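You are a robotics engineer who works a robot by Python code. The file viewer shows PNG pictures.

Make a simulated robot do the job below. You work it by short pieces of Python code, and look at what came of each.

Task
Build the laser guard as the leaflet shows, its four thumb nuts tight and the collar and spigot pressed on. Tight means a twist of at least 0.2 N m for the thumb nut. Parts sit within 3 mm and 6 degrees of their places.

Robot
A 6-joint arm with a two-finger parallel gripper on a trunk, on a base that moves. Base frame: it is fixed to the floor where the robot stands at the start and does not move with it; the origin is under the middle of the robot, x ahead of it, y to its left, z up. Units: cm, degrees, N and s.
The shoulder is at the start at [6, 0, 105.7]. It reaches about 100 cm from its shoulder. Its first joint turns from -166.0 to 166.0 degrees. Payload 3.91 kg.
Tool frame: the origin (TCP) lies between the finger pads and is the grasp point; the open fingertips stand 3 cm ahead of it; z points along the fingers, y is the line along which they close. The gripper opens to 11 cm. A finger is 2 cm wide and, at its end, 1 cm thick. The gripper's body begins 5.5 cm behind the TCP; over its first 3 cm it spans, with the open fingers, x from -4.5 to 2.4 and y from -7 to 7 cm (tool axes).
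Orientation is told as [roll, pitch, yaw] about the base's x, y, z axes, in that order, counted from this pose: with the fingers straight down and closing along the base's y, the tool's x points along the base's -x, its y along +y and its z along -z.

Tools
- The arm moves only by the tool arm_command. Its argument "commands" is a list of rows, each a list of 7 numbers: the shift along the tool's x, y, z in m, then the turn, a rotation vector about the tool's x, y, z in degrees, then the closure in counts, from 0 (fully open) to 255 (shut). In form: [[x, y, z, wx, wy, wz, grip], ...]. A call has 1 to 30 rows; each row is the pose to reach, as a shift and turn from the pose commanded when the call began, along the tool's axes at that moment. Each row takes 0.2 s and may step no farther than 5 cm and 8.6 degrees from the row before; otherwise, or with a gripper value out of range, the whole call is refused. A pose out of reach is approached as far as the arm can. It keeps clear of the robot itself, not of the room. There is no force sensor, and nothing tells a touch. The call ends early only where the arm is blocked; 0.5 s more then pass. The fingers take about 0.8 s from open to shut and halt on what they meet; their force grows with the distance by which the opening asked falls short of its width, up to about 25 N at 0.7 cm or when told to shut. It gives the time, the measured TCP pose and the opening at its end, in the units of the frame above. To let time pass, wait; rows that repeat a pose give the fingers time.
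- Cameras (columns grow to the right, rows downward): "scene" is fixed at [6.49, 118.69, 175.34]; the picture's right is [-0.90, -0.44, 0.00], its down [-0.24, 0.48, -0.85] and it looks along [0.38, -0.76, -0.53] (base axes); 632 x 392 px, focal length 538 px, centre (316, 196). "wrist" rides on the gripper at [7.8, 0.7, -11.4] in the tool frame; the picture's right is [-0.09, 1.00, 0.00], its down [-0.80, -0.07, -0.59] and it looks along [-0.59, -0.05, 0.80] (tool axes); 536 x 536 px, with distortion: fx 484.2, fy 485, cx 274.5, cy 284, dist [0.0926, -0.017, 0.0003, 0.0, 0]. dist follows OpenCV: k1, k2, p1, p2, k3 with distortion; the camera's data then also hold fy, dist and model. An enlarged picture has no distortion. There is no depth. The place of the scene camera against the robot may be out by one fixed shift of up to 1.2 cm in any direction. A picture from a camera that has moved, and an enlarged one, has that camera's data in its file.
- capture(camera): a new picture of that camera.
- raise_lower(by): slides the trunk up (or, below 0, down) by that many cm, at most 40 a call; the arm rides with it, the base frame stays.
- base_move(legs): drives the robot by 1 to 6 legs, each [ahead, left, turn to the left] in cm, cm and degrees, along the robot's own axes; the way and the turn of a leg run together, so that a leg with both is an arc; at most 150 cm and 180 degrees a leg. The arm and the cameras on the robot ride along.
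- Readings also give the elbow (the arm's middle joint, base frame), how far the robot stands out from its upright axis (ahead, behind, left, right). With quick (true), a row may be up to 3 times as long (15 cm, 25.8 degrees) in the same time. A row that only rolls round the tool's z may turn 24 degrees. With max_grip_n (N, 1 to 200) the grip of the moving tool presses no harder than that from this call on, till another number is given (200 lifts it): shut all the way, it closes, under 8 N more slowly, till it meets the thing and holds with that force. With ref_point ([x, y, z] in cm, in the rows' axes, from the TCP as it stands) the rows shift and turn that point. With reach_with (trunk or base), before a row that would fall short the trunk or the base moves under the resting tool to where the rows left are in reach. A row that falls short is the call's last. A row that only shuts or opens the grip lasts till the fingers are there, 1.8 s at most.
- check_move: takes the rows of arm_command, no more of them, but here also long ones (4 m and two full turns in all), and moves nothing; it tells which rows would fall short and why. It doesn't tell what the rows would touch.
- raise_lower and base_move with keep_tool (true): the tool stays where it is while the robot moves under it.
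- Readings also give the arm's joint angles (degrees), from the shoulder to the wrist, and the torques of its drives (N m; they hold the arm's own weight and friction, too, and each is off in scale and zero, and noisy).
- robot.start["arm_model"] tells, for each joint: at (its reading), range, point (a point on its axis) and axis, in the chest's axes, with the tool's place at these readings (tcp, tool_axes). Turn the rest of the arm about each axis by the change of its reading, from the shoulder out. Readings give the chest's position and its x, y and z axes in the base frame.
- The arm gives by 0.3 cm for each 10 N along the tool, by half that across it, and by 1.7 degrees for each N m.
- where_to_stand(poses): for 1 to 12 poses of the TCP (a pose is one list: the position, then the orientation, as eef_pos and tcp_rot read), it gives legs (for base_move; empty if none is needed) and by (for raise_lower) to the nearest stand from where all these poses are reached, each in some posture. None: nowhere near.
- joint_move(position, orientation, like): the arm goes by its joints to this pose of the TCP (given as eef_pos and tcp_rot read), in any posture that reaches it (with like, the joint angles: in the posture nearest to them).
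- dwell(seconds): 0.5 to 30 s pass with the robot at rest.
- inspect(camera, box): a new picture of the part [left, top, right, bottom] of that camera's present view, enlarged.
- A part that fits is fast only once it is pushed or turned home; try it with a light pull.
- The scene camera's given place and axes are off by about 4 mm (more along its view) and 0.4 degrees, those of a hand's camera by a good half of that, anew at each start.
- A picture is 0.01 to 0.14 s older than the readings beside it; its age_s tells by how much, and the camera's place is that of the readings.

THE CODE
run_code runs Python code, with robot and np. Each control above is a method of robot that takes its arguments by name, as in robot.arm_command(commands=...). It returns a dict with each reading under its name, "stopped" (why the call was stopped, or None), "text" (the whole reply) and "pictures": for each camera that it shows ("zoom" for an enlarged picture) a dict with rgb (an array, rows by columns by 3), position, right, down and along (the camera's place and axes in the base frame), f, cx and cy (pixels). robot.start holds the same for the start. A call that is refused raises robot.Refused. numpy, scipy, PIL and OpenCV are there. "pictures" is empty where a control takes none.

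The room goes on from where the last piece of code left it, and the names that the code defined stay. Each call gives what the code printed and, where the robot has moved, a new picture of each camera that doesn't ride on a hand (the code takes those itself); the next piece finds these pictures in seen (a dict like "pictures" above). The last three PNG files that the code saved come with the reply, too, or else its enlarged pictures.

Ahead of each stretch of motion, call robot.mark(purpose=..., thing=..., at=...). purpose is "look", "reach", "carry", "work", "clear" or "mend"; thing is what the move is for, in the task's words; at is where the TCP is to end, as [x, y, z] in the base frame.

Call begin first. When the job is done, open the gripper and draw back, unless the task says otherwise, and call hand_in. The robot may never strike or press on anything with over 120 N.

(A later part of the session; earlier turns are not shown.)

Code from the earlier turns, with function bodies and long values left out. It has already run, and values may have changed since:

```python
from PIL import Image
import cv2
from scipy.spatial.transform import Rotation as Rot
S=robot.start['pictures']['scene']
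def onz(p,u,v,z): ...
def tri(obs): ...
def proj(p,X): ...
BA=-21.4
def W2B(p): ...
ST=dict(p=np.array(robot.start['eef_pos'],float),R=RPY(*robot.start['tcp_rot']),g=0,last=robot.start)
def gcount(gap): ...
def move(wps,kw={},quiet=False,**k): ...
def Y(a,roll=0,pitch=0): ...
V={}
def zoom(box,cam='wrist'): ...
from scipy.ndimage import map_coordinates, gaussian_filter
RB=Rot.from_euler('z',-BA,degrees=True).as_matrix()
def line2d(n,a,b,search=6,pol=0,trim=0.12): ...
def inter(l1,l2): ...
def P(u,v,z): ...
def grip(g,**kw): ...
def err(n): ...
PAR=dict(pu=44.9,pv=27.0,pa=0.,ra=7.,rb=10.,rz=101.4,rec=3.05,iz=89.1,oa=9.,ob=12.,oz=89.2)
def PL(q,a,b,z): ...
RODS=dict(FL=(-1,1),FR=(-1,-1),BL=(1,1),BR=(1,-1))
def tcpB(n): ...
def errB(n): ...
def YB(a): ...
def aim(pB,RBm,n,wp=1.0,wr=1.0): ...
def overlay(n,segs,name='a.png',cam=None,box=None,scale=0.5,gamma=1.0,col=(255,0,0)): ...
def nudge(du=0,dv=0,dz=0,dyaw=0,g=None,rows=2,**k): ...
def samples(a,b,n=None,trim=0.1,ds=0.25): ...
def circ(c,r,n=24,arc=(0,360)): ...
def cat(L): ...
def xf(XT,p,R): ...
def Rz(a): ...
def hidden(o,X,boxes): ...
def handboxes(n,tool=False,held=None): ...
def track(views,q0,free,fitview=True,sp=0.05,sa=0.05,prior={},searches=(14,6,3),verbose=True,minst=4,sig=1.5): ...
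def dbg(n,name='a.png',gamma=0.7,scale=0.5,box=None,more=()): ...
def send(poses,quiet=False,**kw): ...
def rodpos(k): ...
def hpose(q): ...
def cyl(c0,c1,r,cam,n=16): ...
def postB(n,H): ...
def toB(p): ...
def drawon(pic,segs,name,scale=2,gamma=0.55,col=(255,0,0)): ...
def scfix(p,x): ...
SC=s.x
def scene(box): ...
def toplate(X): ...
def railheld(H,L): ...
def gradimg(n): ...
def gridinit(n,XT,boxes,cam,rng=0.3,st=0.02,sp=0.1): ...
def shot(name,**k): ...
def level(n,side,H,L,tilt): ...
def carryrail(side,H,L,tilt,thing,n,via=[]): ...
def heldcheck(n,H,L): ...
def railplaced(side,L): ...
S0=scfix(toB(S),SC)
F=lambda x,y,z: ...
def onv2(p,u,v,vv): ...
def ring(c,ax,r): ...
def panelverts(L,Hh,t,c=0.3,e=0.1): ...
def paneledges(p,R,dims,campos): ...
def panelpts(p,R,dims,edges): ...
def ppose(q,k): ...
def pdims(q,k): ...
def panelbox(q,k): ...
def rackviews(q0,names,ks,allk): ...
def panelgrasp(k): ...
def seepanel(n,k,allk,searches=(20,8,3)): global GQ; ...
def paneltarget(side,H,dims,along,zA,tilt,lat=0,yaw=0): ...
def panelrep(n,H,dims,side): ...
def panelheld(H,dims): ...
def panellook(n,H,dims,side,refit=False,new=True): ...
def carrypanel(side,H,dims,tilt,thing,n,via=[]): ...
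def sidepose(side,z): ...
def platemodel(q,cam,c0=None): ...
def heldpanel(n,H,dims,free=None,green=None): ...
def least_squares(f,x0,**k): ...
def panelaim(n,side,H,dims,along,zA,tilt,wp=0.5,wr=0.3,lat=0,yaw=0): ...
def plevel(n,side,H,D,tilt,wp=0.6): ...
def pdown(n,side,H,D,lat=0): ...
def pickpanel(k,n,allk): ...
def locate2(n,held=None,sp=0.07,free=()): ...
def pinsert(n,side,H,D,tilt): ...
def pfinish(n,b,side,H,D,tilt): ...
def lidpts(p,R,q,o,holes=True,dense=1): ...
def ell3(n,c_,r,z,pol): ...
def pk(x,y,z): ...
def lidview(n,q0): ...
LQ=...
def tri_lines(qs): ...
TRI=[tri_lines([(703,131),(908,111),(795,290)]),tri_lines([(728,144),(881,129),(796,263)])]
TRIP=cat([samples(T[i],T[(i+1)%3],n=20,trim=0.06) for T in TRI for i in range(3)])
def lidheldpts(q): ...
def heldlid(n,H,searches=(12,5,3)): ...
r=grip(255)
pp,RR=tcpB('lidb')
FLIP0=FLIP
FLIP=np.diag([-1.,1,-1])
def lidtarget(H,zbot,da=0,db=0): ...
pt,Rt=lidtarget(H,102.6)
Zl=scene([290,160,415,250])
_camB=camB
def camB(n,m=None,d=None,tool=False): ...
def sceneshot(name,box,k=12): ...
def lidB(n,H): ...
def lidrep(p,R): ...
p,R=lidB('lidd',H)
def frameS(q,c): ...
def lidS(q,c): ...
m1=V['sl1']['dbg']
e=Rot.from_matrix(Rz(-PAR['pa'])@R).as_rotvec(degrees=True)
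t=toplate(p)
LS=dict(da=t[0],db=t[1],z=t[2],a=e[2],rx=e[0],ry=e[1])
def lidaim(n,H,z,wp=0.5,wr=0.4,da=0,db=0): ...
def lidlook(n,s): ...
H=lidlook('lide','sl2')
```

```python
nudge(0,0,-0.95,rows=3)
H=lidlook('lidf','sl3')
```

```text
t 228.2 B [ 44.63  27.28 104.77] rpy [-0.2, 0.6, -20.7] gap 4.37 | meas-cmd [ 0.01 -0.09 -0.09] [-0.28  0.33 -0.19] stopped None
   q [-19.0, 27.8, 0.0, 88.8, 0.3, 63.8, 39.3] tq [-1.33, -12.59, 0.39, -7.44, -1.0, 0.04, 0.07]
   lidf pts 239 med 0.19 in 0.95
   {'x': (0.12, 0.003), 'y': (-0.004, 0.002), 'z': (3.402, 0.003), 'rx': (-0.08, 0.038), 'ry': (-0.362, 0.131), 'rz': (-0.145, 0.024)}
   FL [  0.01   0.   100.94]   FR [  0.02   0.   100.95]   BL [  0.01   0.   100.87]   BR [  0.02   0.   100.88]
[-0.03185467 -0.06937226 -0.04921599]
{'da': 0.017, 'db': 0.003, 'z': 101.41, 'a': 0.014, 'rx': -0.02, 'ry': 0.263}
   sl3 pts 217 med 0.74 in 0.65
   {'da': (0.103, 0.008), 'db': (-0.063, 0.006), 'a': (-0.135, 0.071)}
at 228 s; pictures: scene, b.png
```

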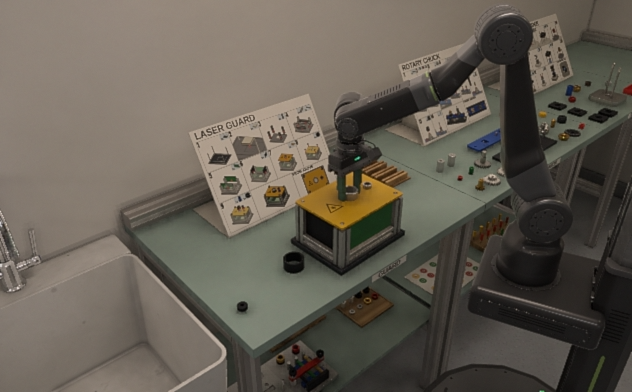

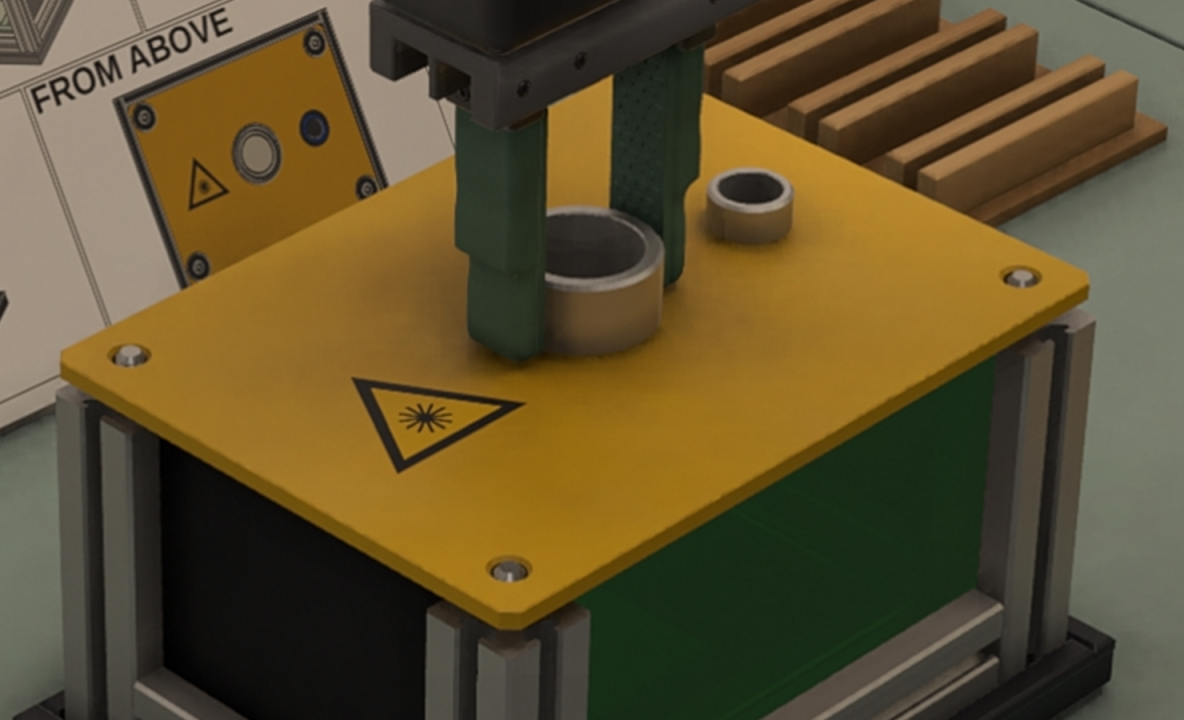

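```python
nudge(0,0,-0.75,rows=3)
H=lidlook('lidg','sl4')
ims=[overlay(n,[],name=None,box=(x-80,y-80,x+80,y+80),scale=1.5,gamma=0.45) for n,x,y in(('l1a',762,132),('g2h',230,403),('rack1',955,130))]
ims2=[overlay(n,[],name=None,box=(x-80,y-80,x+80,y+80),scale=1.5,gamma=0.45) for n,x,y in(('p4e',721,332),('t5',957,350),('l2f',247,310))]
Image.fromarray(np.vstack([np.hstack(ims),np.hstack(ims2)])).save('a.png')
```

```text
t 229.0 B [ 44.6   27.32 104.31] rpy [-0.2, 0.4, -20.8] gap 4.37 | meas-cmd [-0.02 -0.05  0.2 ] [-0.28  0.13 -0.29] stopped None
   q [-19.0, 28.2, 0.0, 89.3, 0.2, 62.8, 39.4] tq [-0.82, -11.6, 0.6, -6.19, -0.91, 0.3, 0.02]
   lidg pts 237 med 0.18 in 0.95
   {'x': (0.117, 0.003), 'y': (-0.005, 0.002), 'z': (3.403, 0.003), 'rx': (-0.065, 0.038), 'ry': (-0.519, 0.129), 'rz': (-0.127, 0.024)}
   FL [  0.04   0.04 100.29]   FR [  0.02   0.04 100.3 ]   BL [  0.04   0.03 100.31]   BR [  0.02   0.03 100.33]
[-0.03434884 -0.03897182  0.10015372]
{'da': 0.031, 'db': 0.033, 'z': 100.809, 'a': -0.062, 'rx': -0.039, 'ry': -0.101}
   sl4 pts 213 med 0.57 in 0.69
   {'da': (0.114, 0.008), 'db': (-0.014, 0.006), 'a': (-0.148, 0.075)}
at 229 s; pictures: scene, b.png, a.png
```

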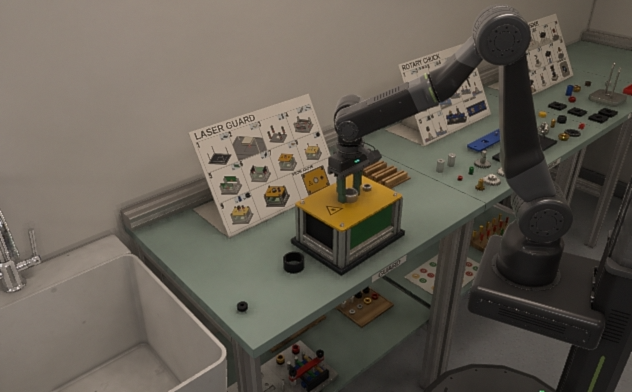

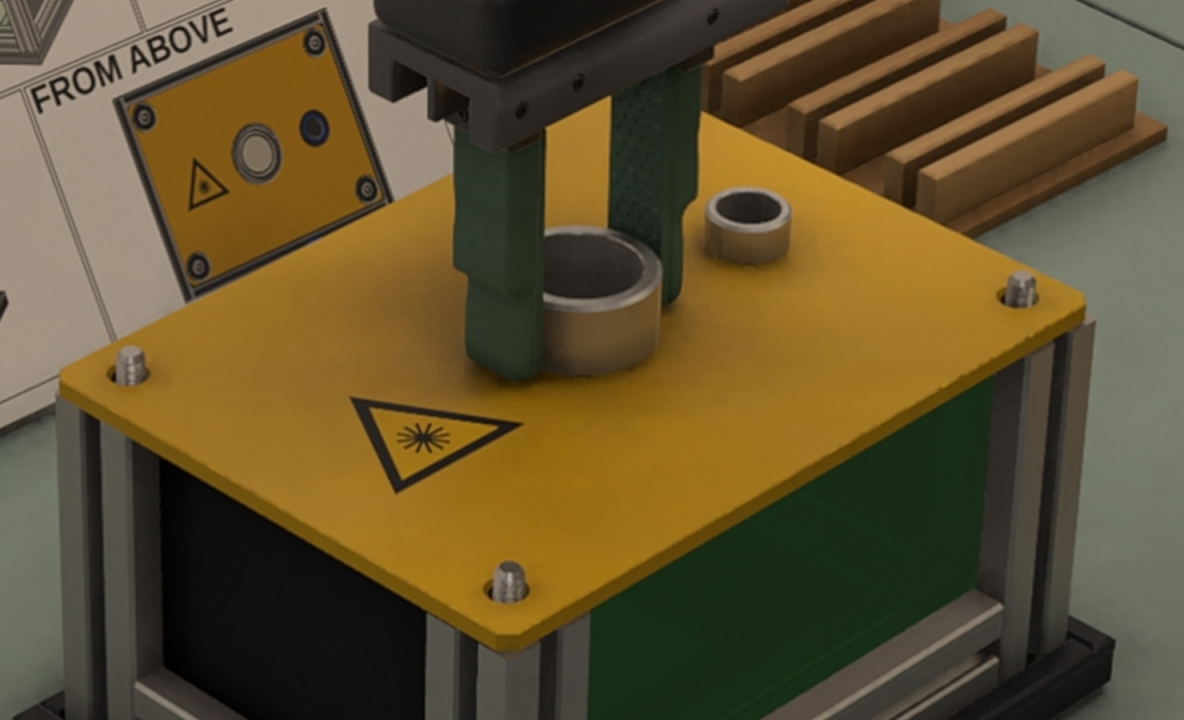

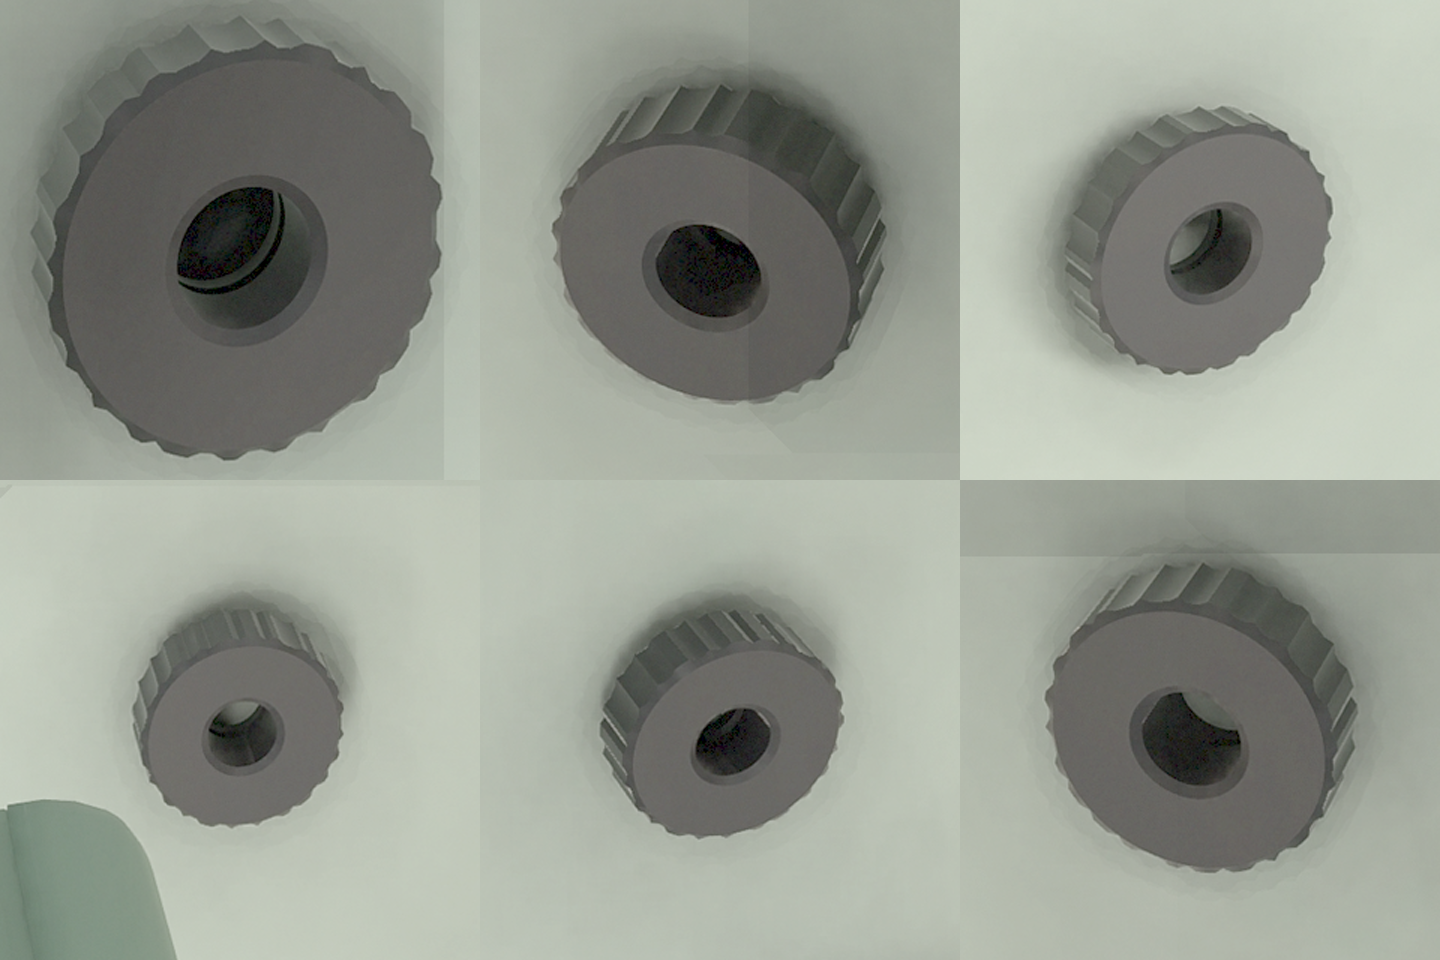

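```python
FLIP=FLIP0
def nutpts(p,R,q): return xf(cat([circ([0,0,0],q['nri'],n=32),circ([0,0,0],q['nro'],n=48)]),p,R)
def nutq(k): return lambda q,c:nutpts(np.array([q[k+'u'],q[k+'v'],q['nz']]),np.eye(3),q)
NQ=dict(nz=89.0,nri=0.52,nro=1.2)
cl={'N1':[('l1a',762+(246-240)/3,132+(261-240)/3)],'N2':[('g2h',230+(706-720)/3,403+(275-240)/3),('t5',957+(736-720)/3,350+(745-720)/3),('l2f',247+(1190-1200)/3,310+(742-720)/3)],'N3':[('rack1',955+(1213-1200)/3,130+(253-240)/3),('p4e',721+(243-240)/3,332+(737-720)/3)]}
for k in('N2','N3'): print(k,tri([(camB(n),2*x,2*y) for n,x,y in cl[k]]))
```

```text
N2 (array([59.49558605, 25.61290608, 89.32778105]), [0.028, 0.011, 0.018])
N3 (array([57.97912694,  9.78601817, 89.27580231]), [0.026, 0.026])
at 229 s; pictures: none, as the robot has not moved
```

```python
NQ['nz']=89.3
cl['N4']=[('rack1',606,484)]
for k,o in cl.items():
    X=onz(camB(o[0][0]),2*o[0][1],2*o[0][2],89.3);NQ[k+'u'],NQ[k+'v']=X[:2]
NQ=track({n:(nutq('N2'),[],False) for n in('g2h','t5','l2f')},NQ,['nz','nri','nro','N2u','N2v'],fitview=False,searches=(6,3),minst=1.0)
NQ=track({'l1a':(nutq('N1'),[],False)},NQ,['nri','nro','N1u','N1v'],fitview=False,searches=(6,3),minst=1.0)
dbg('l1a','a.png',box=(682,52,842,212),scale=2,gamma=0.45);print({k:round(float(x),2) for k,x in NQ.items()})
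c=camB('l1a');print('knurl r',np.linalg.norm(onz(c,2*(682+441/3),2*(52+200/3),89.2)[:2]-[NQ['N1u'],NQ['N1v']]))
c=camB('g2h');X=onz(c,2*(150+(770-480)/3),2*(323+88/3),87.8);print('foot r',np.linalg.norm(X[:2]-[NQ['N2u'],NQ['N2v']]))
ims=[overlay(n,[],name=None,box=(x-100,y-100,x+100,y+100),scale=1.2,gamma=0.55) for n,x,y in(('p4f',885,105),('g2g',122,110),('t5',965,505))]
ims2=[overlay(n,[],name=None,box=(x-140,y-140,x+140,y+140),scale=1.2*100/140,gamma=0.45)[:480,:480] for n,x,y in(('k2h',895,365),('s2f',860,295),('fr1',877,165))]
Image.fromarray(np.vstack([np.hstack(ims),np.hstack(ims2)])).save('b.png')
```

```text
g2h pts 55 med 0.94 in 0.71
   t5 pts 64 med 0.68 in 0.72
   l2f pts 59 med 1.06 in 0.61
   {'nz': (89.325, 0.016), 'nri': (0.492, 0.01), 'nro': (1.217, 0.006), 'N2u': (59.51, 0.009), 'N2v': (25.633, 0.006)}
   l1a pts 56 med 0.72 in 0.91
   {'nri': (0.528, 0.011), 'nro': (1.252, 0.005), 'N1u': (42.075, 0.007), 'N1v': (64.099, 0.006)}
{'nz': 89.32, 'nri': 0.53, 'nro': 1.25, 'N1u': 42.07, 'N1v': 64.1, 'N2u': 59.51, 'N2v': 25.63, 'N3u': 58.0, 'N3v': 9.78, 'N4u': 74.33, 'N4v': 3.79}
knurl r 1.2924679722803478
foot r 1.084191441305734
at 229 s; pictures: a.png, b.png
```

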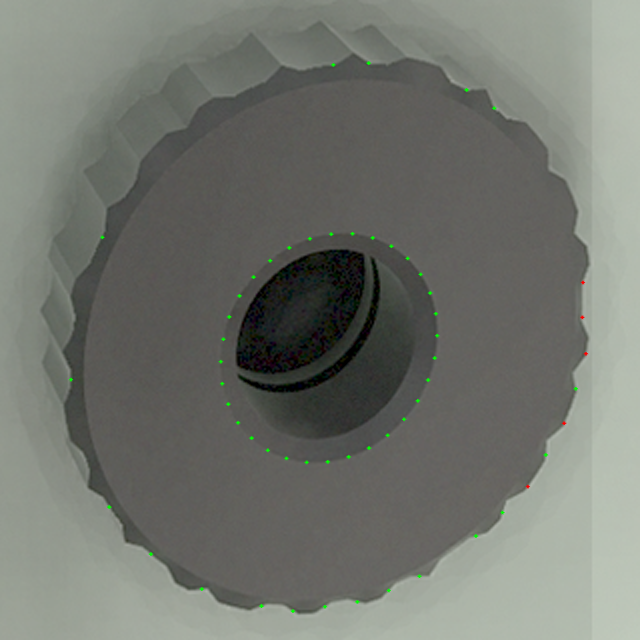

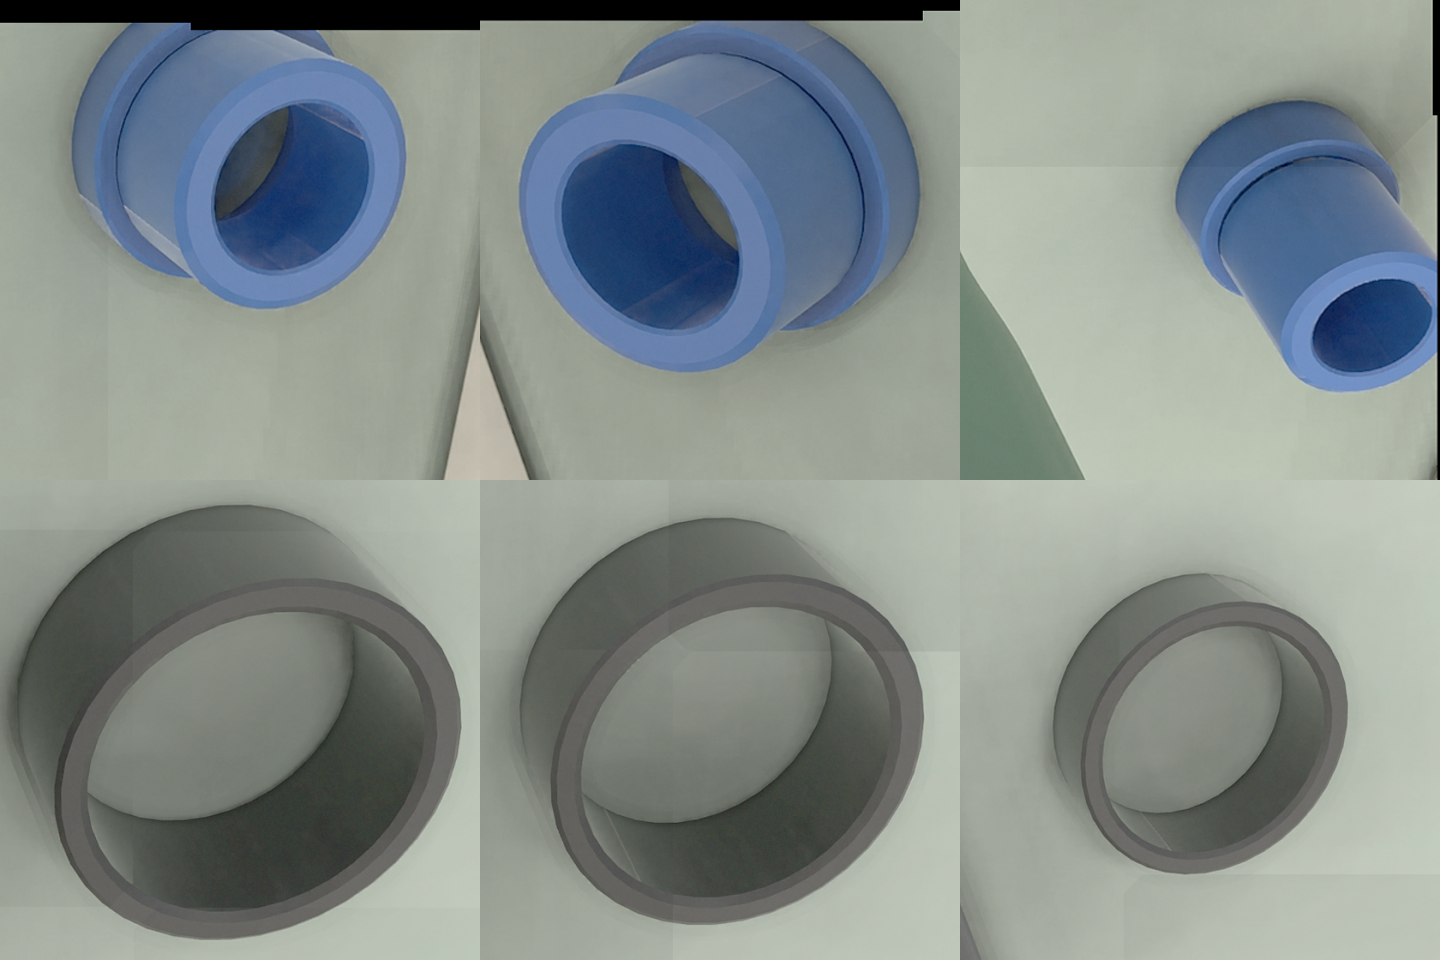

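```python
NQ.update(nz=89.3,nri=0.525,nro=1.2)
def azB(r=None):
    r=r or ST['last'];return -r['joint angles'][0]+r['robot x, y, heading'][2]-BA
def azfor(u,v):
    x,y,h=ST['last']['robot x, y, heading'];s=W2B(np.array([x+6.05*np.cos(np.radians(h)),y+6.05*np.sin(np.radians(h))]));d=np.array([u,v])-s
    return np.degrees(np.arctan2(d[1],d[0])+np.arcsin(6.35/np.linalg.norm(d)))
print(azB(),azfor(*W2B(ST['p'])[:2]),azfor(58,9.8),[azfor(*rodpos(k)[:2]) for k in RODS])
robot.mark(purpose='clear',thing='lid',at=(ST['p']*[1,1,0]+[0,0,109]).tolist())
grip(gcount(6),quiet=True)
robot.mark(purpose='reach',thing='first thumb nut',at=P(NQ['N3u'],NQ['N3v'],91.3).tolist())
w=[(ST['p']*[1,1,0]+[0,0,108.5],None,None),(P(51,19,109),Y(85),gcount(5)),(P(57.5,10.5,106),Y(170),gcount(4.2)),(P(NQ['N3u'],NQ['N3v'],98),Y(176),None)]
move(w,blend=2.5,astep=18,kw=dict(quick=True))
def seenut(n,k,searches=(6,3)):
    global NQ
    f=nutq(k);hb=handboxes(n);d=gridinit(n,f(NQ,None),hb,camB(n),rng=0.4,sp=0.25);NQ[k+'u']-=d[0];NQ[k+'v']-=d[1]
    NQ=track({n:(f,hb,False)},NQ,[k+'u',k+'v'],fitview=False,searches=searches,minst=1.0);dbg(n,gamma=0.55)
shot('n3a');seenut('n3a','N3');print(tcpB('n3a')[0],err('n3a'))
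```

```text
40.099999999999994 40.22460072494959 14.55155515068404 [np.float64(55.30199499144194), np.float64(34.78766307623957), np.float64(43.60576984905813), np.float64(25.250862757611408)]
t 233.1 B [57.9   9.45 98.01] rpy [0.0, 0.0, 154.5] gap 4.14 | meas-cmd [-0.1  -0.33  0.01] [ 0.   0.  -0.1] stopped None
   q [6.8, 40.4, 0.0, 81.0, -0.1, 58.5, -161.5] tq [-0.85, -13.22, 0.64, -6.12, -0.8, 0.05, 0.12]
   n3a pts 72 med 0.29 in 0.93
   {'N3u': (57.768, 0.006), 'N3v': (9.753, 0.005)}
[57.87909417  9.35375566 98.04637599] (array([-0.12, -0.43,  0.05]), array([-0.08,  0.01, -0.11]))
at 233 s; pictures: scene, a.png
```

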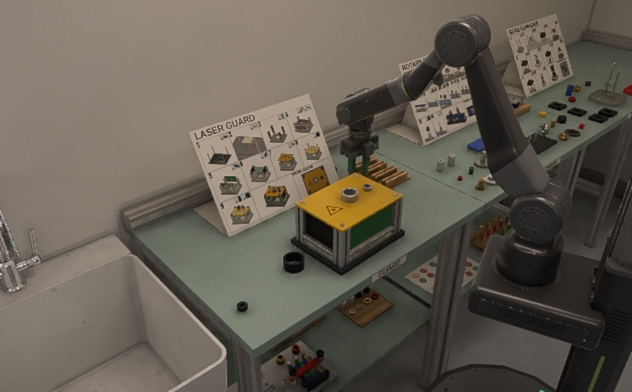

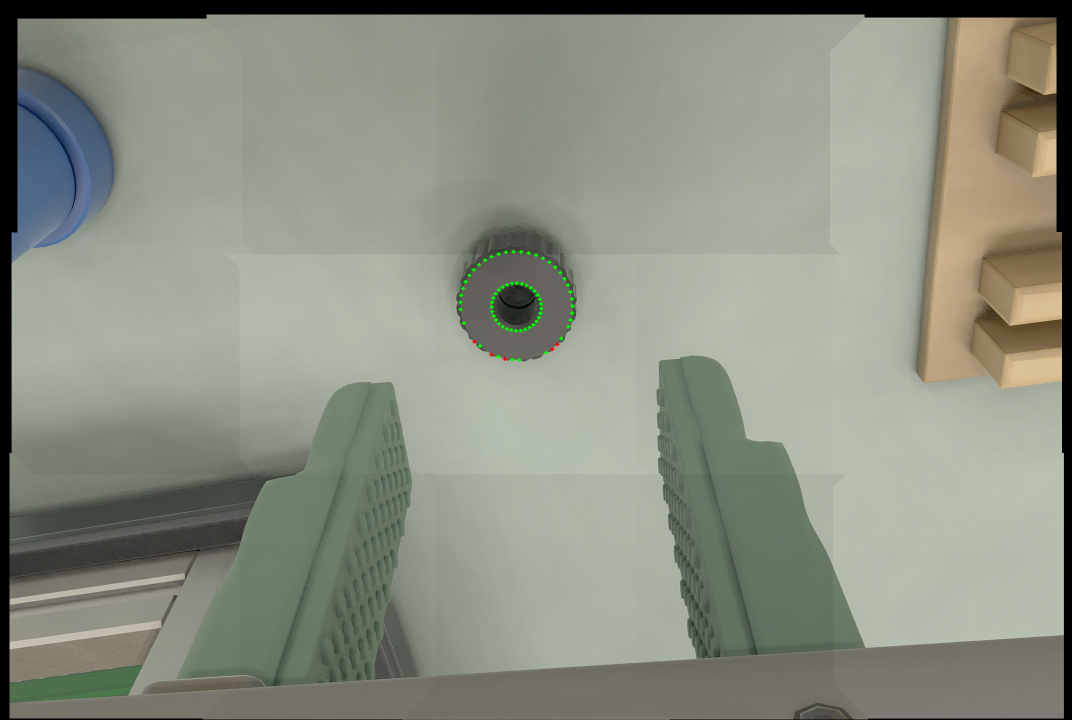

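```python
def heldnut(n,H0=None,free=('x','y','z'),prior=None,tilt=0):
    H0=dict(H0 or dict(x=0,y=0,z=2.0,rx=0,ry=0,rz=0));c0=camB(n,tool=True);hb=handboxes(n,tool=True)[:1];f=lambda q,c:nutpts(*hpose(q),NQ)
    d=gridinit(n,f(H0,None),hb,c0,rng=0.5,st=0.025,sp=0.3);H0['x']-=d[0];H0['y']-=d[1];H0['z']-=d[2]
    return track({n:(f,hb,True)},H0,list(free),fitview=False,searches=(6,3),minst=0.8,prior=prior or {})
p,R=aim([NQ['N3u']+0.05,NQ['N3v'],91.3],YB(176),'n3a',wp=0.4,wr=0)
move([(p,R,None)],step=3)
shot('n3b');H=heldnut('n3b');print(tcpB('n3b')[0],postB('n3b',H)[0]);dbg('n3b',box=(380,280,680,560),scale=1.3,gamma=0.5);
```

```text
t 234.9 B [57.85  9.8  91.34] rpy [0.2, 0.0, 154.4] gap 4.14 | meas-cmd [-0.02 -0.12  0.06] [-0.2   0.01 -0.2 ] stopped None
   q [6.4, 46.4, 0.0, 83.5, -0.2, 50.0, -161.0] tq [-1.26, -14.15, 0.77, -5.01, -0.68, 0.12, 0.08]
   n3b pts 34 med 0.62 in 0.68
   {'x': (0.58, 0.033), 'y': (-0.085, 0.006), 'z': (1.333, 0.049)}
[57.84242448  9.74241159 91.39306672] [58.42626992  9.78039323 90.05981006]
at 235 s; pictures: scene, a.png
```

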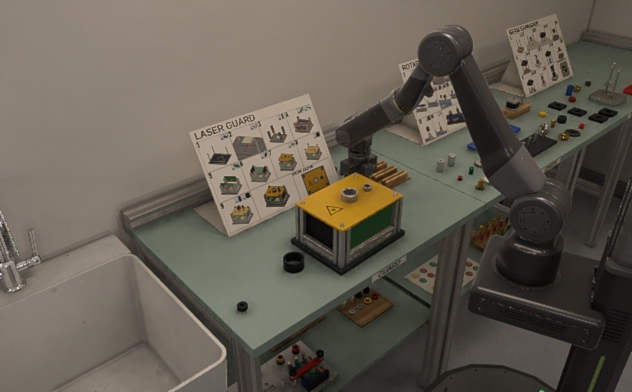

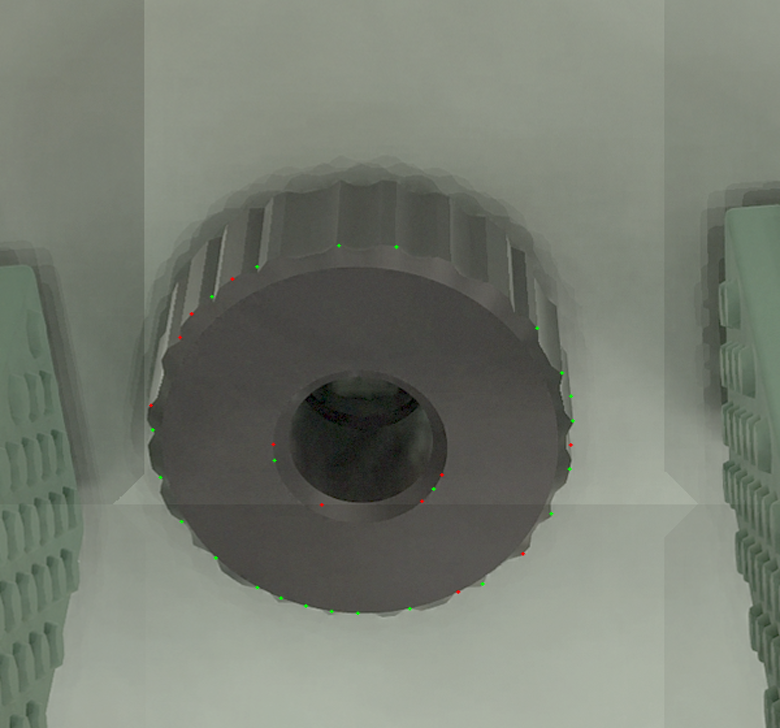

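```python
def loggray(n,k=60):
    g=gaussian_filter(V[n]['big']['rgb'].astype(np.float32).mean(2),1.6);g=k*np.log(np.minimum(g,75)+6);return np.repeat(g[...,None],3,2)
def withlog(n,fn):
    old=(V[n].pop('gray',None),V[n].pop('grad',None));g=loggray(n);V[n]['gray']=g;V[n]['grad']=(2.5*np.gradient(g[...,0],axis=1),2.5*np.gradient(g[...,0],axis=0))
    try: return fn()
    finally: V[n].pop('gray');V[n].pop('grad')
def nutpts(p,R,q): return xf(cat([circ([0,0,0],q['nri'],n=40),circ([0,0,0],q['nro'],n=36,arc=(-100,100)),circ([0,0,-0.08],q.get('nrb',0.43),n=30)]),p,R)
def heldnut(n,H0=None,sz=0.08,free=('x','y','z')):
    H0=dict(H0 or dict(x=0,y=0,z=2.0,rx=0,ry=0,rz=0));c0=camB(n,tool=True);hb=handboxes(n,tool=True)[:1];f=lambda q,c:nutpts(*hpose(q),{**NQ,**q})
    def run():
        d=gridinit(n,f(H0,None),hb,c0,rng=0.4,st=0.02,sp=np.array([0.3,0.3,sz]));h=dict(H0);h['x']-=d[0];h['y']-=d[1];h['z']-=d[2]
        return track({n:(f,hb,True)},h,list(free),fitview=False,searches=(5,3),minst=0.6,prior={'z':(H0['z'],sz)})
    return withlog(n,run)
import inspect as _i
def gridinit(n,XT,boxes,cam,rng=0.3,st=0.02,sp=0.1):
    X,T=XT;uv=proj(cam,X);t=proj(cam,X+0.01*T)-uv;t/=np.linalg.norm(t,axis=1)[:,None];nr=np.stack([-t[:,1],t[:,0]],1)
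    ok=(uv[:,0]>60)&(uv[:,0]<2090)&(uv[:,1]>60)&(uv[:,1]<1410)&((X-cam['position'])@cam['along']>1)&~hidden(cam['position'],X,boxes)
    X,uv,nr=X[ok],uv[ok],nr[ok];J=np.stack([((proj(cam,X-0.01*e)-uv)*nr).sum(1)/0.01 for e in np.eye(3)],1)
    gx,gy=gradimg(n);s=np.arange(-120,120.1,0.5);Q=uv[:,None]+s[None,:,None]*nr[:,None]-.5
    G=abs(map_coordinates(gx,[Q[...,1],Q[...,0]],order=1)*nr[:,:1]+map_coordinates(gy,[Q[...,1],Q[...,0]],order=1)*nr[:,1:]);G=np.minimum(G,3.0)/3
    ax=np.arange(-rng,rng+1e-6,st);D=np.stack(np.meshgrid(ax,ax,ax,indexing='ij'),-1).reshape(-1,3)
    I=np.clip(((D@J.T+120)*2).round().astype(int),0,len(s)-1);sc=G[np.arange(len(X))[None],I].sum(1)-0.5*((D/sp)**2).sum(1)
    return D[sc.argmax()]
print(onz(camB('n3b',tool=True),2*518.5,2*451.5,2.09))
H=heldnut('n3b',dict(x=0,y=0,z=2.09,rx=0,ry=0,rz=0,nri=0.525,nro=1.2,nrb=0.43),sz=0.03,free=('x','y','z','nri','nro','nrb'));print(postB('n3b',H)[0]);dbg('n3b',box=(380,280,680,560),scale=1.3,gamma=0.5);
```

```text
[ 0.10243868 -0.17219178  2.09      ]
   n3b pts 98 med 0.39 in 0.89
   {'x': (0.091, 0.017), 'y': (-0.172, 0.006), 'z': (2.09, 0.03), 'nri': (0.526, 0.006), 'nro': (1.193, 0.008), 'nrb': (0.433, 0.004)}
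[57.94394094  9.8988416  89.30258354]
at 235 s; pictures: a.png
```

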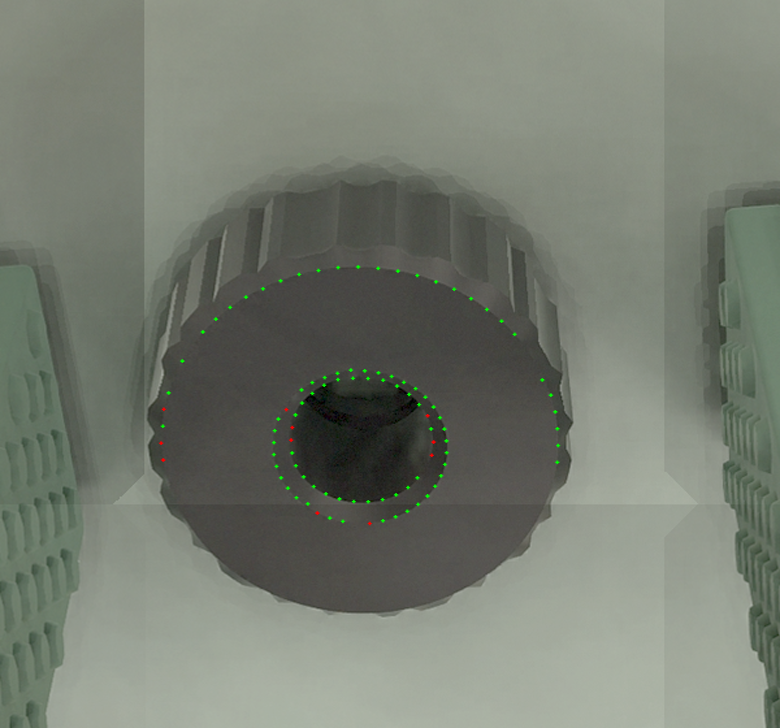

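```python
NQ.update(nri=0.525,nro=1.195,nrb=0.43)
def closenut(n,H,gain=0.8):
    R=tcpB(n)[1];d=RB.T@R@np.array([H['x']*gain,H['y']*0.5,0]);send([(ST['p']+d,ST['R'],ST['g'])],quiet=True) if np.linalg.norm(d)>0.06 else None
    r=grip(255);assert 2.3<r['finger_gap']<2.8
closenut('n3b',H)
NH=1.5
def nuttarget(rod,H,zbot,yaw):
    t=rodpos(rod);hp,hR=hpose(H);Rt=YB(yaw)@Rot.from_rotvec([H['rx'],H['ry'],H['rz']],degrees=True).as_matrix().T;return np.array([t[0],t[1],zbot+NH])-Rt@hp,Rt
H=dict(x=0.02,y=0,z=2.09,rx=0,ry=0,rz=0);YAW=azfor(*rodpos('BR')[:2])+166
pt,Rt=nuttarget('BR',H,103.2,YAW)
robot.mark(purpose='carry',thing='first thumb nut',at=(RB.T@nuttarget('BR',H,101.4,YAW)[0]).tolist())
move([(ST['p']*[1,1,0]+[0,0,109],None,None),(RB.T@(pt+[0,0,2]),RB.T@Rt,None),(RB.T@pt,None,None)],blend=2.5)
shot('n3d');H=heldnut('n3d',H);dbg('n3d',gamma=0.6);
```

```text
t 236.4 B [57.87  9.8  91.36] rpy [0.2, 0.0, 154.5] gap 2.51 | meas-cmd [-0.07 -0.2   0.08] [-0.2   0.01 -0.1 ] stopped None
   q [6.3, 46.5, 0.0, 83.4, -0.2, 50.1, -160.9] tq [-1.41, -13.47, 0.75, -4.34, -0.5, 0.19, 0.08]
t 238.6 B [ 51.44  17.28 106.89] rpy [0.0, -0.3, 169.5] gap 2.51 | meas-cmd [-0.11 -0.1   0.1 ] [-0.06  0.29 -0.35] stopped None
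   q [-4.2, 28.7, 0.0, 83.9, 0.0, 67.7, -165.6] tq [-1.5, -10.61, 0.4, -6.16, -0.73, -0.02, 0.09]
   n3d pts 90 med 0.24 in 0.86
   {'x': (0.013, 0.021), 'y': (-0.006, 0.005), 'z': (2.054, 0.039)}
at 239 s; pictures: scene, a.png
```

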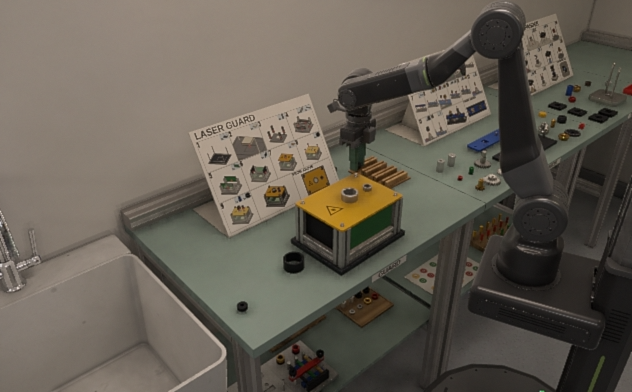

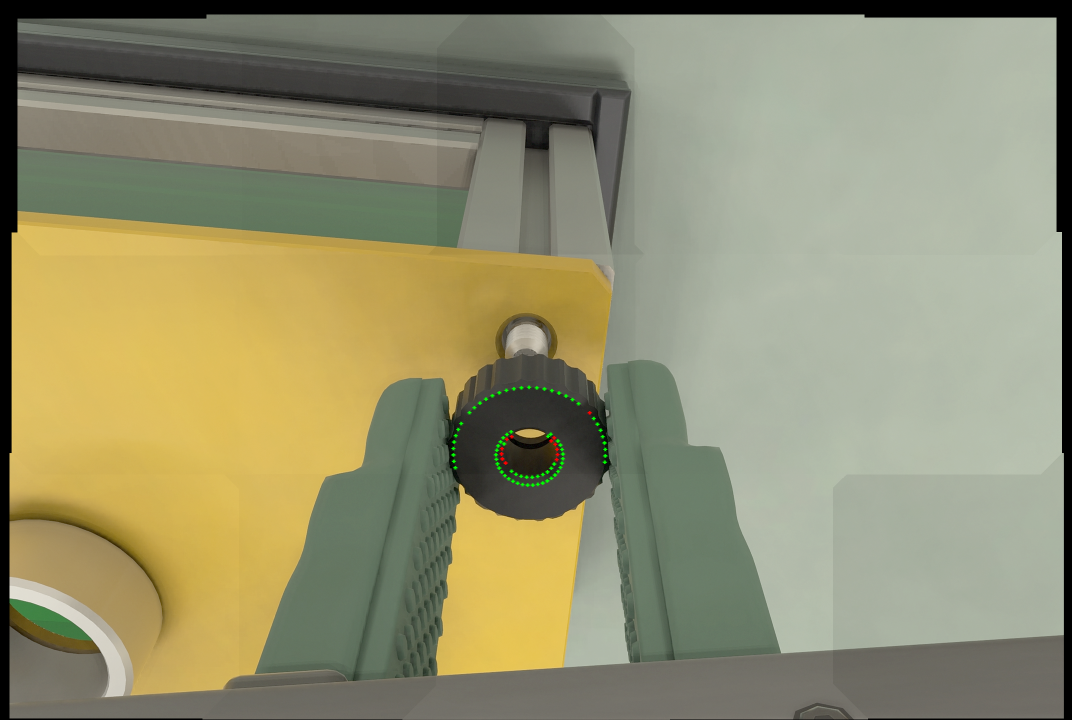

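```python
PAR.update(lda=0.03,ldb=0.03,la=-0.06,lz=100.8)
NUTS={}
LIDBOX=lambda:(PL(PAR,0,0,100.8),Rz(PAR['pa']),(-8.45,-11.45,-12),(8.45,11.45,-0.12))
def topmodel(q,cam,c0):
    o=toplate(c0['position']);p=PL(PAR,q['lda'],q['ldb'],q['lz']);R=Rz(PAR['pa']+q['la'])
    parts=[xf(cat([circ([0,0,LQ['bh']],LQ['bri'],n=48),circ([0,0,LQ['bh']],LQ['bro'],n=48),circ([0,-6.8,LQ['sh']],LQ['sri'],n=32),circ([0,-6.8,LQ['sh']],LQ['sro'],n=32),TRIP]),p,R)]
    for ins,a,b in((o[0]>-8.5,(-8.5,-11),(-8.5,11)),(o[0]<8.5,(8.5,-11),(8.5,11)),(o[1]>-11.5,(-8,-11.5),(8,-11.5)),(o[1]<11.5,(-8,11.5),(8,11.5))):
        z=-0.05 if ins else -0.47;parts.append(xf(samples([*a,z],[*b,z],n=50,trim=0),p,R))
    for k,(a,b) in RODS.items():
        if k in NUTS: continue
        t=rodpos(k);parts+=[xf(circ([7*a,10*b,0],0.6,n=36),p,R),cyl([t[0],t[1],100.85],[t[0],t[1],101.42],0.4,c0,n=12),circ(t,0.268,n=24)]
    return cat(parts)
def topboxes():
    B=[LIDBOX(),(PL(PAR,0,0,100.8),np.eye(3),(-1.6,-1.6,0),(1.6,1.6,1.9))]
    for k in RODS:
        t=rodpos(k);B.append((t,np.eye(3),(-0.3,-0.3,-1),(0.3,0.3,-0.25)) if k not in NUTS else (t,np.eye(3),(-1.3,-1.3,-1),(1.3,1.3,0.8)))
    return B
def nutbox(H): return ((H['x']-1.35,-1.35,H['z']-0.05),(H['x']+1.35,1.35,H['z']+1.25))
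LF=['lda','ldb','la']
def loctop(n,held=None,commit=False,sig=0.02,extra=[]):
    V[n].pop('d',None);c0=camB(n);bx=handboxes(n,held=held)+topboxes()+extra;f=lambda q,c:topmodel(q,c,c0)
    V[n]['d']=np.r_[gridinit(n,f(PAR,None),bx,c0),0,0,0]
    q=track({n:(f,bx,False)},PAR,LF,searches=(6,3),sp=0.07,prior={'lda':(PAR['lda'],sig),'ldb':(PAR['ldb'],sig),'la':(PAR['la'],sig*4)},minst=3)
    if commit: PAR.update({k:q[k] for k in LF})
def nutrep(n,H,rod):
    p,R=postB(n,H);f=p+R@[0,0,-NH]-rodpos(rod);print('   nut foot - rod tip',np.round(f,3),'top z',round(p[2],3),'tilt',np.round(R[:2,2]*57.3,2));return f
loctop('n3d',nutbox(H),sig=0.05,commit=True);nutrep('n3d',H,'BR');dbg('n3d');
```

```text
n3d pts 67 med 0.15 in 0.87 d [-0.046  0.021 -0.034 -0.016  0.003 -0.004] +- [0.041 0.041 0.011]
   {'lda': (0.054, 0.041), 'ldb': (0.019, 0.041), 'la': (0.045, 0.064)}
   nut foot - rod tip [-0.125 -0.103  1.645] top z 104.779 tilt [0.34 0.14]
at 239 s; pictures: a.png
```

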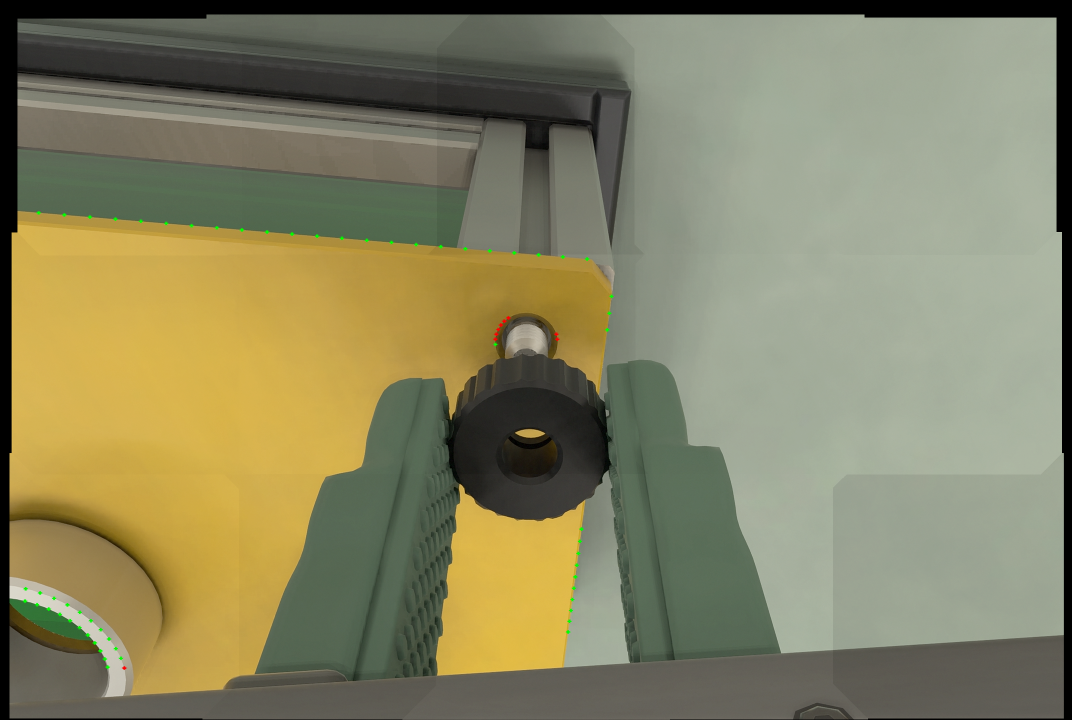

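```python
def nutaim(n,rod,H,zbot,yaw,wp=0.6,wr=0.4):
    pt,Rt=nuttarget(rod,H,zbot,yaw);p,R=aim(pt,Rt,n,wp=wp,wr=wr);return p,R,None
def nutlook(n,H,rod,refit=True,sc=None):
    shot(n);m=[]
    if refit: H=heldnut(n,H,sz=0.05);m=[V[n]['dbg']]
    loctop(n,nutbox(H));f=nutrep(n,H,rod);print('   err',np.round(errB(n)[0],3));dbg(n,gamma=0.6,more=m)
    if sc:
        c=proj(S0,rodpos(rod))[0];Zs=scene([c[0]-30,c[1]-22,c[0]+30,c[1]+15]);drawon(Zs,[],'b.png',gamma=0.6,scale=1.3)
    return H,f
move([nutaim('n3d','BR',H,101.85,YAW)],minrows=2)
H,f=nutlook('n3e',H,'BR',sc=True)
```

```text
t 239.3 B [ 51.49  17.47 105.23] rpy [0.0, -0.3, 169.4] gap 2.51 | meas-cmd [-0.13  0.03 -0.15] [-0.11  0.43 -0.57] stopped None
   q [-4.3, 29.8, 0.0, 84.9, 0.0, 65.5, -165.5] tq [-1.06, -11.04, 0.43, -6.0, -0.76, 0.0, 0.03]
   n3e pts 94 med 0.37 in 0.84
   {'x': (0.019, 0.019), 'y': (-0.006, 0.005), 'z': (2.045, 0.034)}
   n3e pts 41 med 0.08 in 1.0 d [-0.     0.046 -0.067 -0.007 -0.003 -0.012] +- [0.021 0.021 0.012]
   {'lda': (0.054, 0.019), 'ldb': (0.015, 0.019), 'la': (0.069, 0.054)}
   nut foot - rod tip [-0.067 -0.005  0.145] top z 103.279 tilt [0.21 0.13]
   err [-0.117 -0.057 -0.054]
at 239 s; pictures: scene, a.png, b.png
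```

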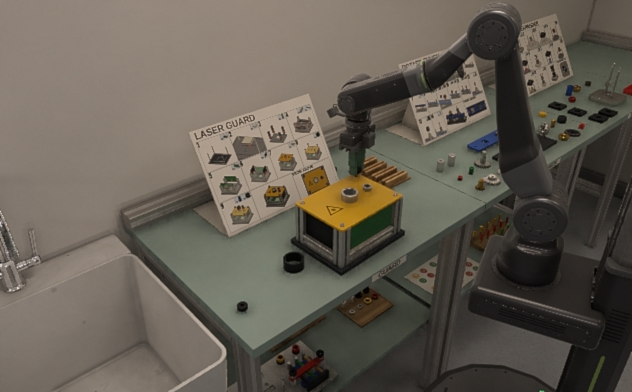

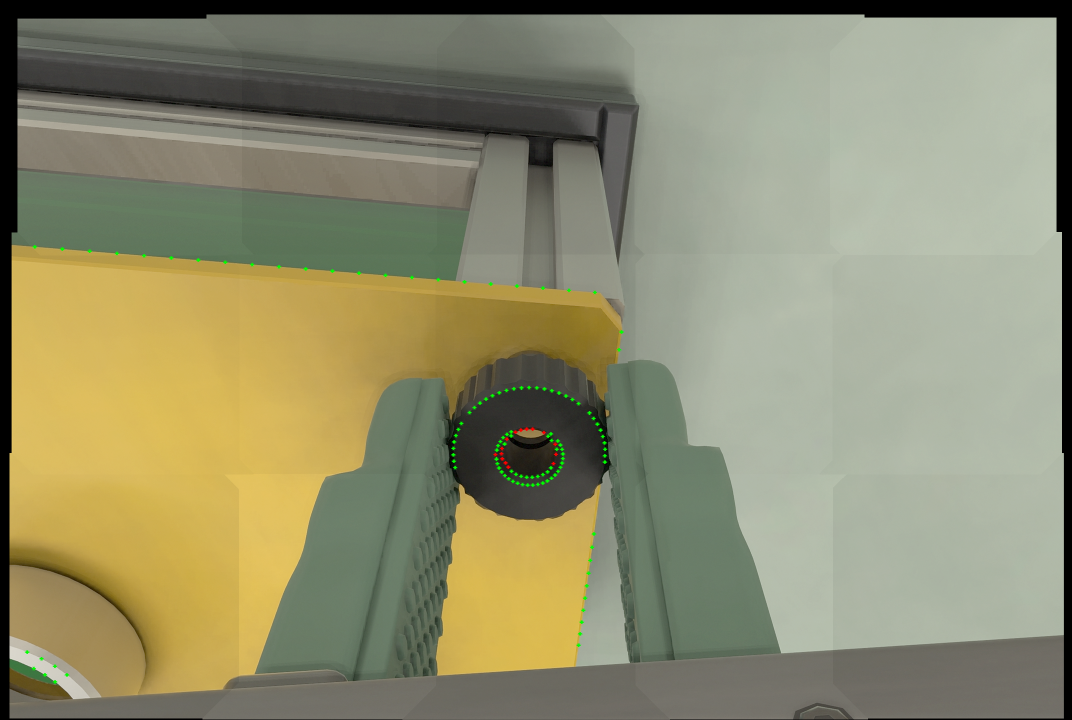

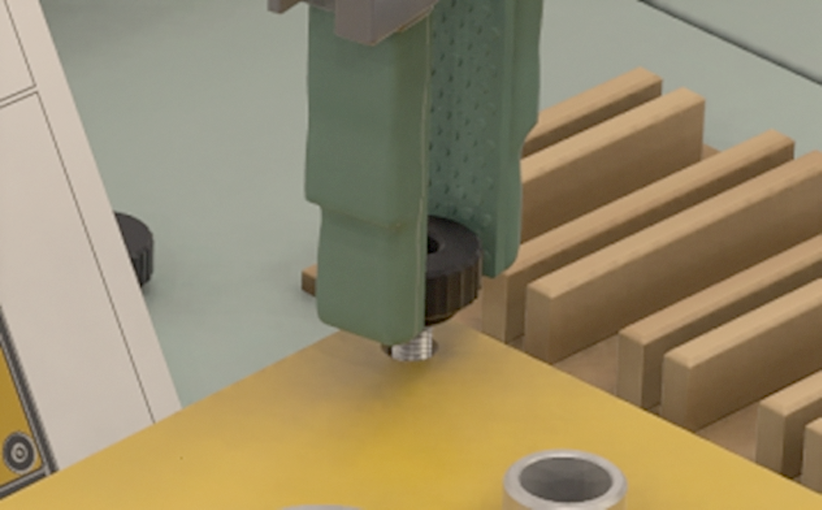

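```python
nudge(0.03,0,-0.65,rows=3)
H,f=nutlook('n3f',H,'BR',sc=True)
```

```text
t 240.1 B [ 51.53  17.35 105.01] rpy [0.1, 0.2, 170.0] gap 2.51 | meas-cmd [-0.11 -0.09  0.28] [-0.11 -0.08  0.03] stopped None
   q [-4.3, 30.0, 0.0, 85.3, 0.0, 64.5, -165.9] tq [-0.87, -9.06, 0.6, -5.18, -0.47, 0.21, 0.12]
   n3f pts 95 med 0.24 in 0.87
   {'x': (0.044, 0.018), 'y': (-0.005, 0.004), 'z': (2.04, 0.033)}
   n3f pts 35 med 0.07 in 0.94 d [ 0.019  0.036 -0.036 -0.002 -0.002 -0.004] +- [0.031 0.022 0.064]
   {'lda': (0.052, 0.019), 'ldb': (0.016, 0.019), 'la': (0.045, 0.055)}
   nut foot - rod tip [ 0.046  0.023 -0.188] top z 102.946 tilt [-0.06 -0.02]
   err [-0.076 -0.043  0.258]
at 240 s; pictures: scene, a.png, b.png
```

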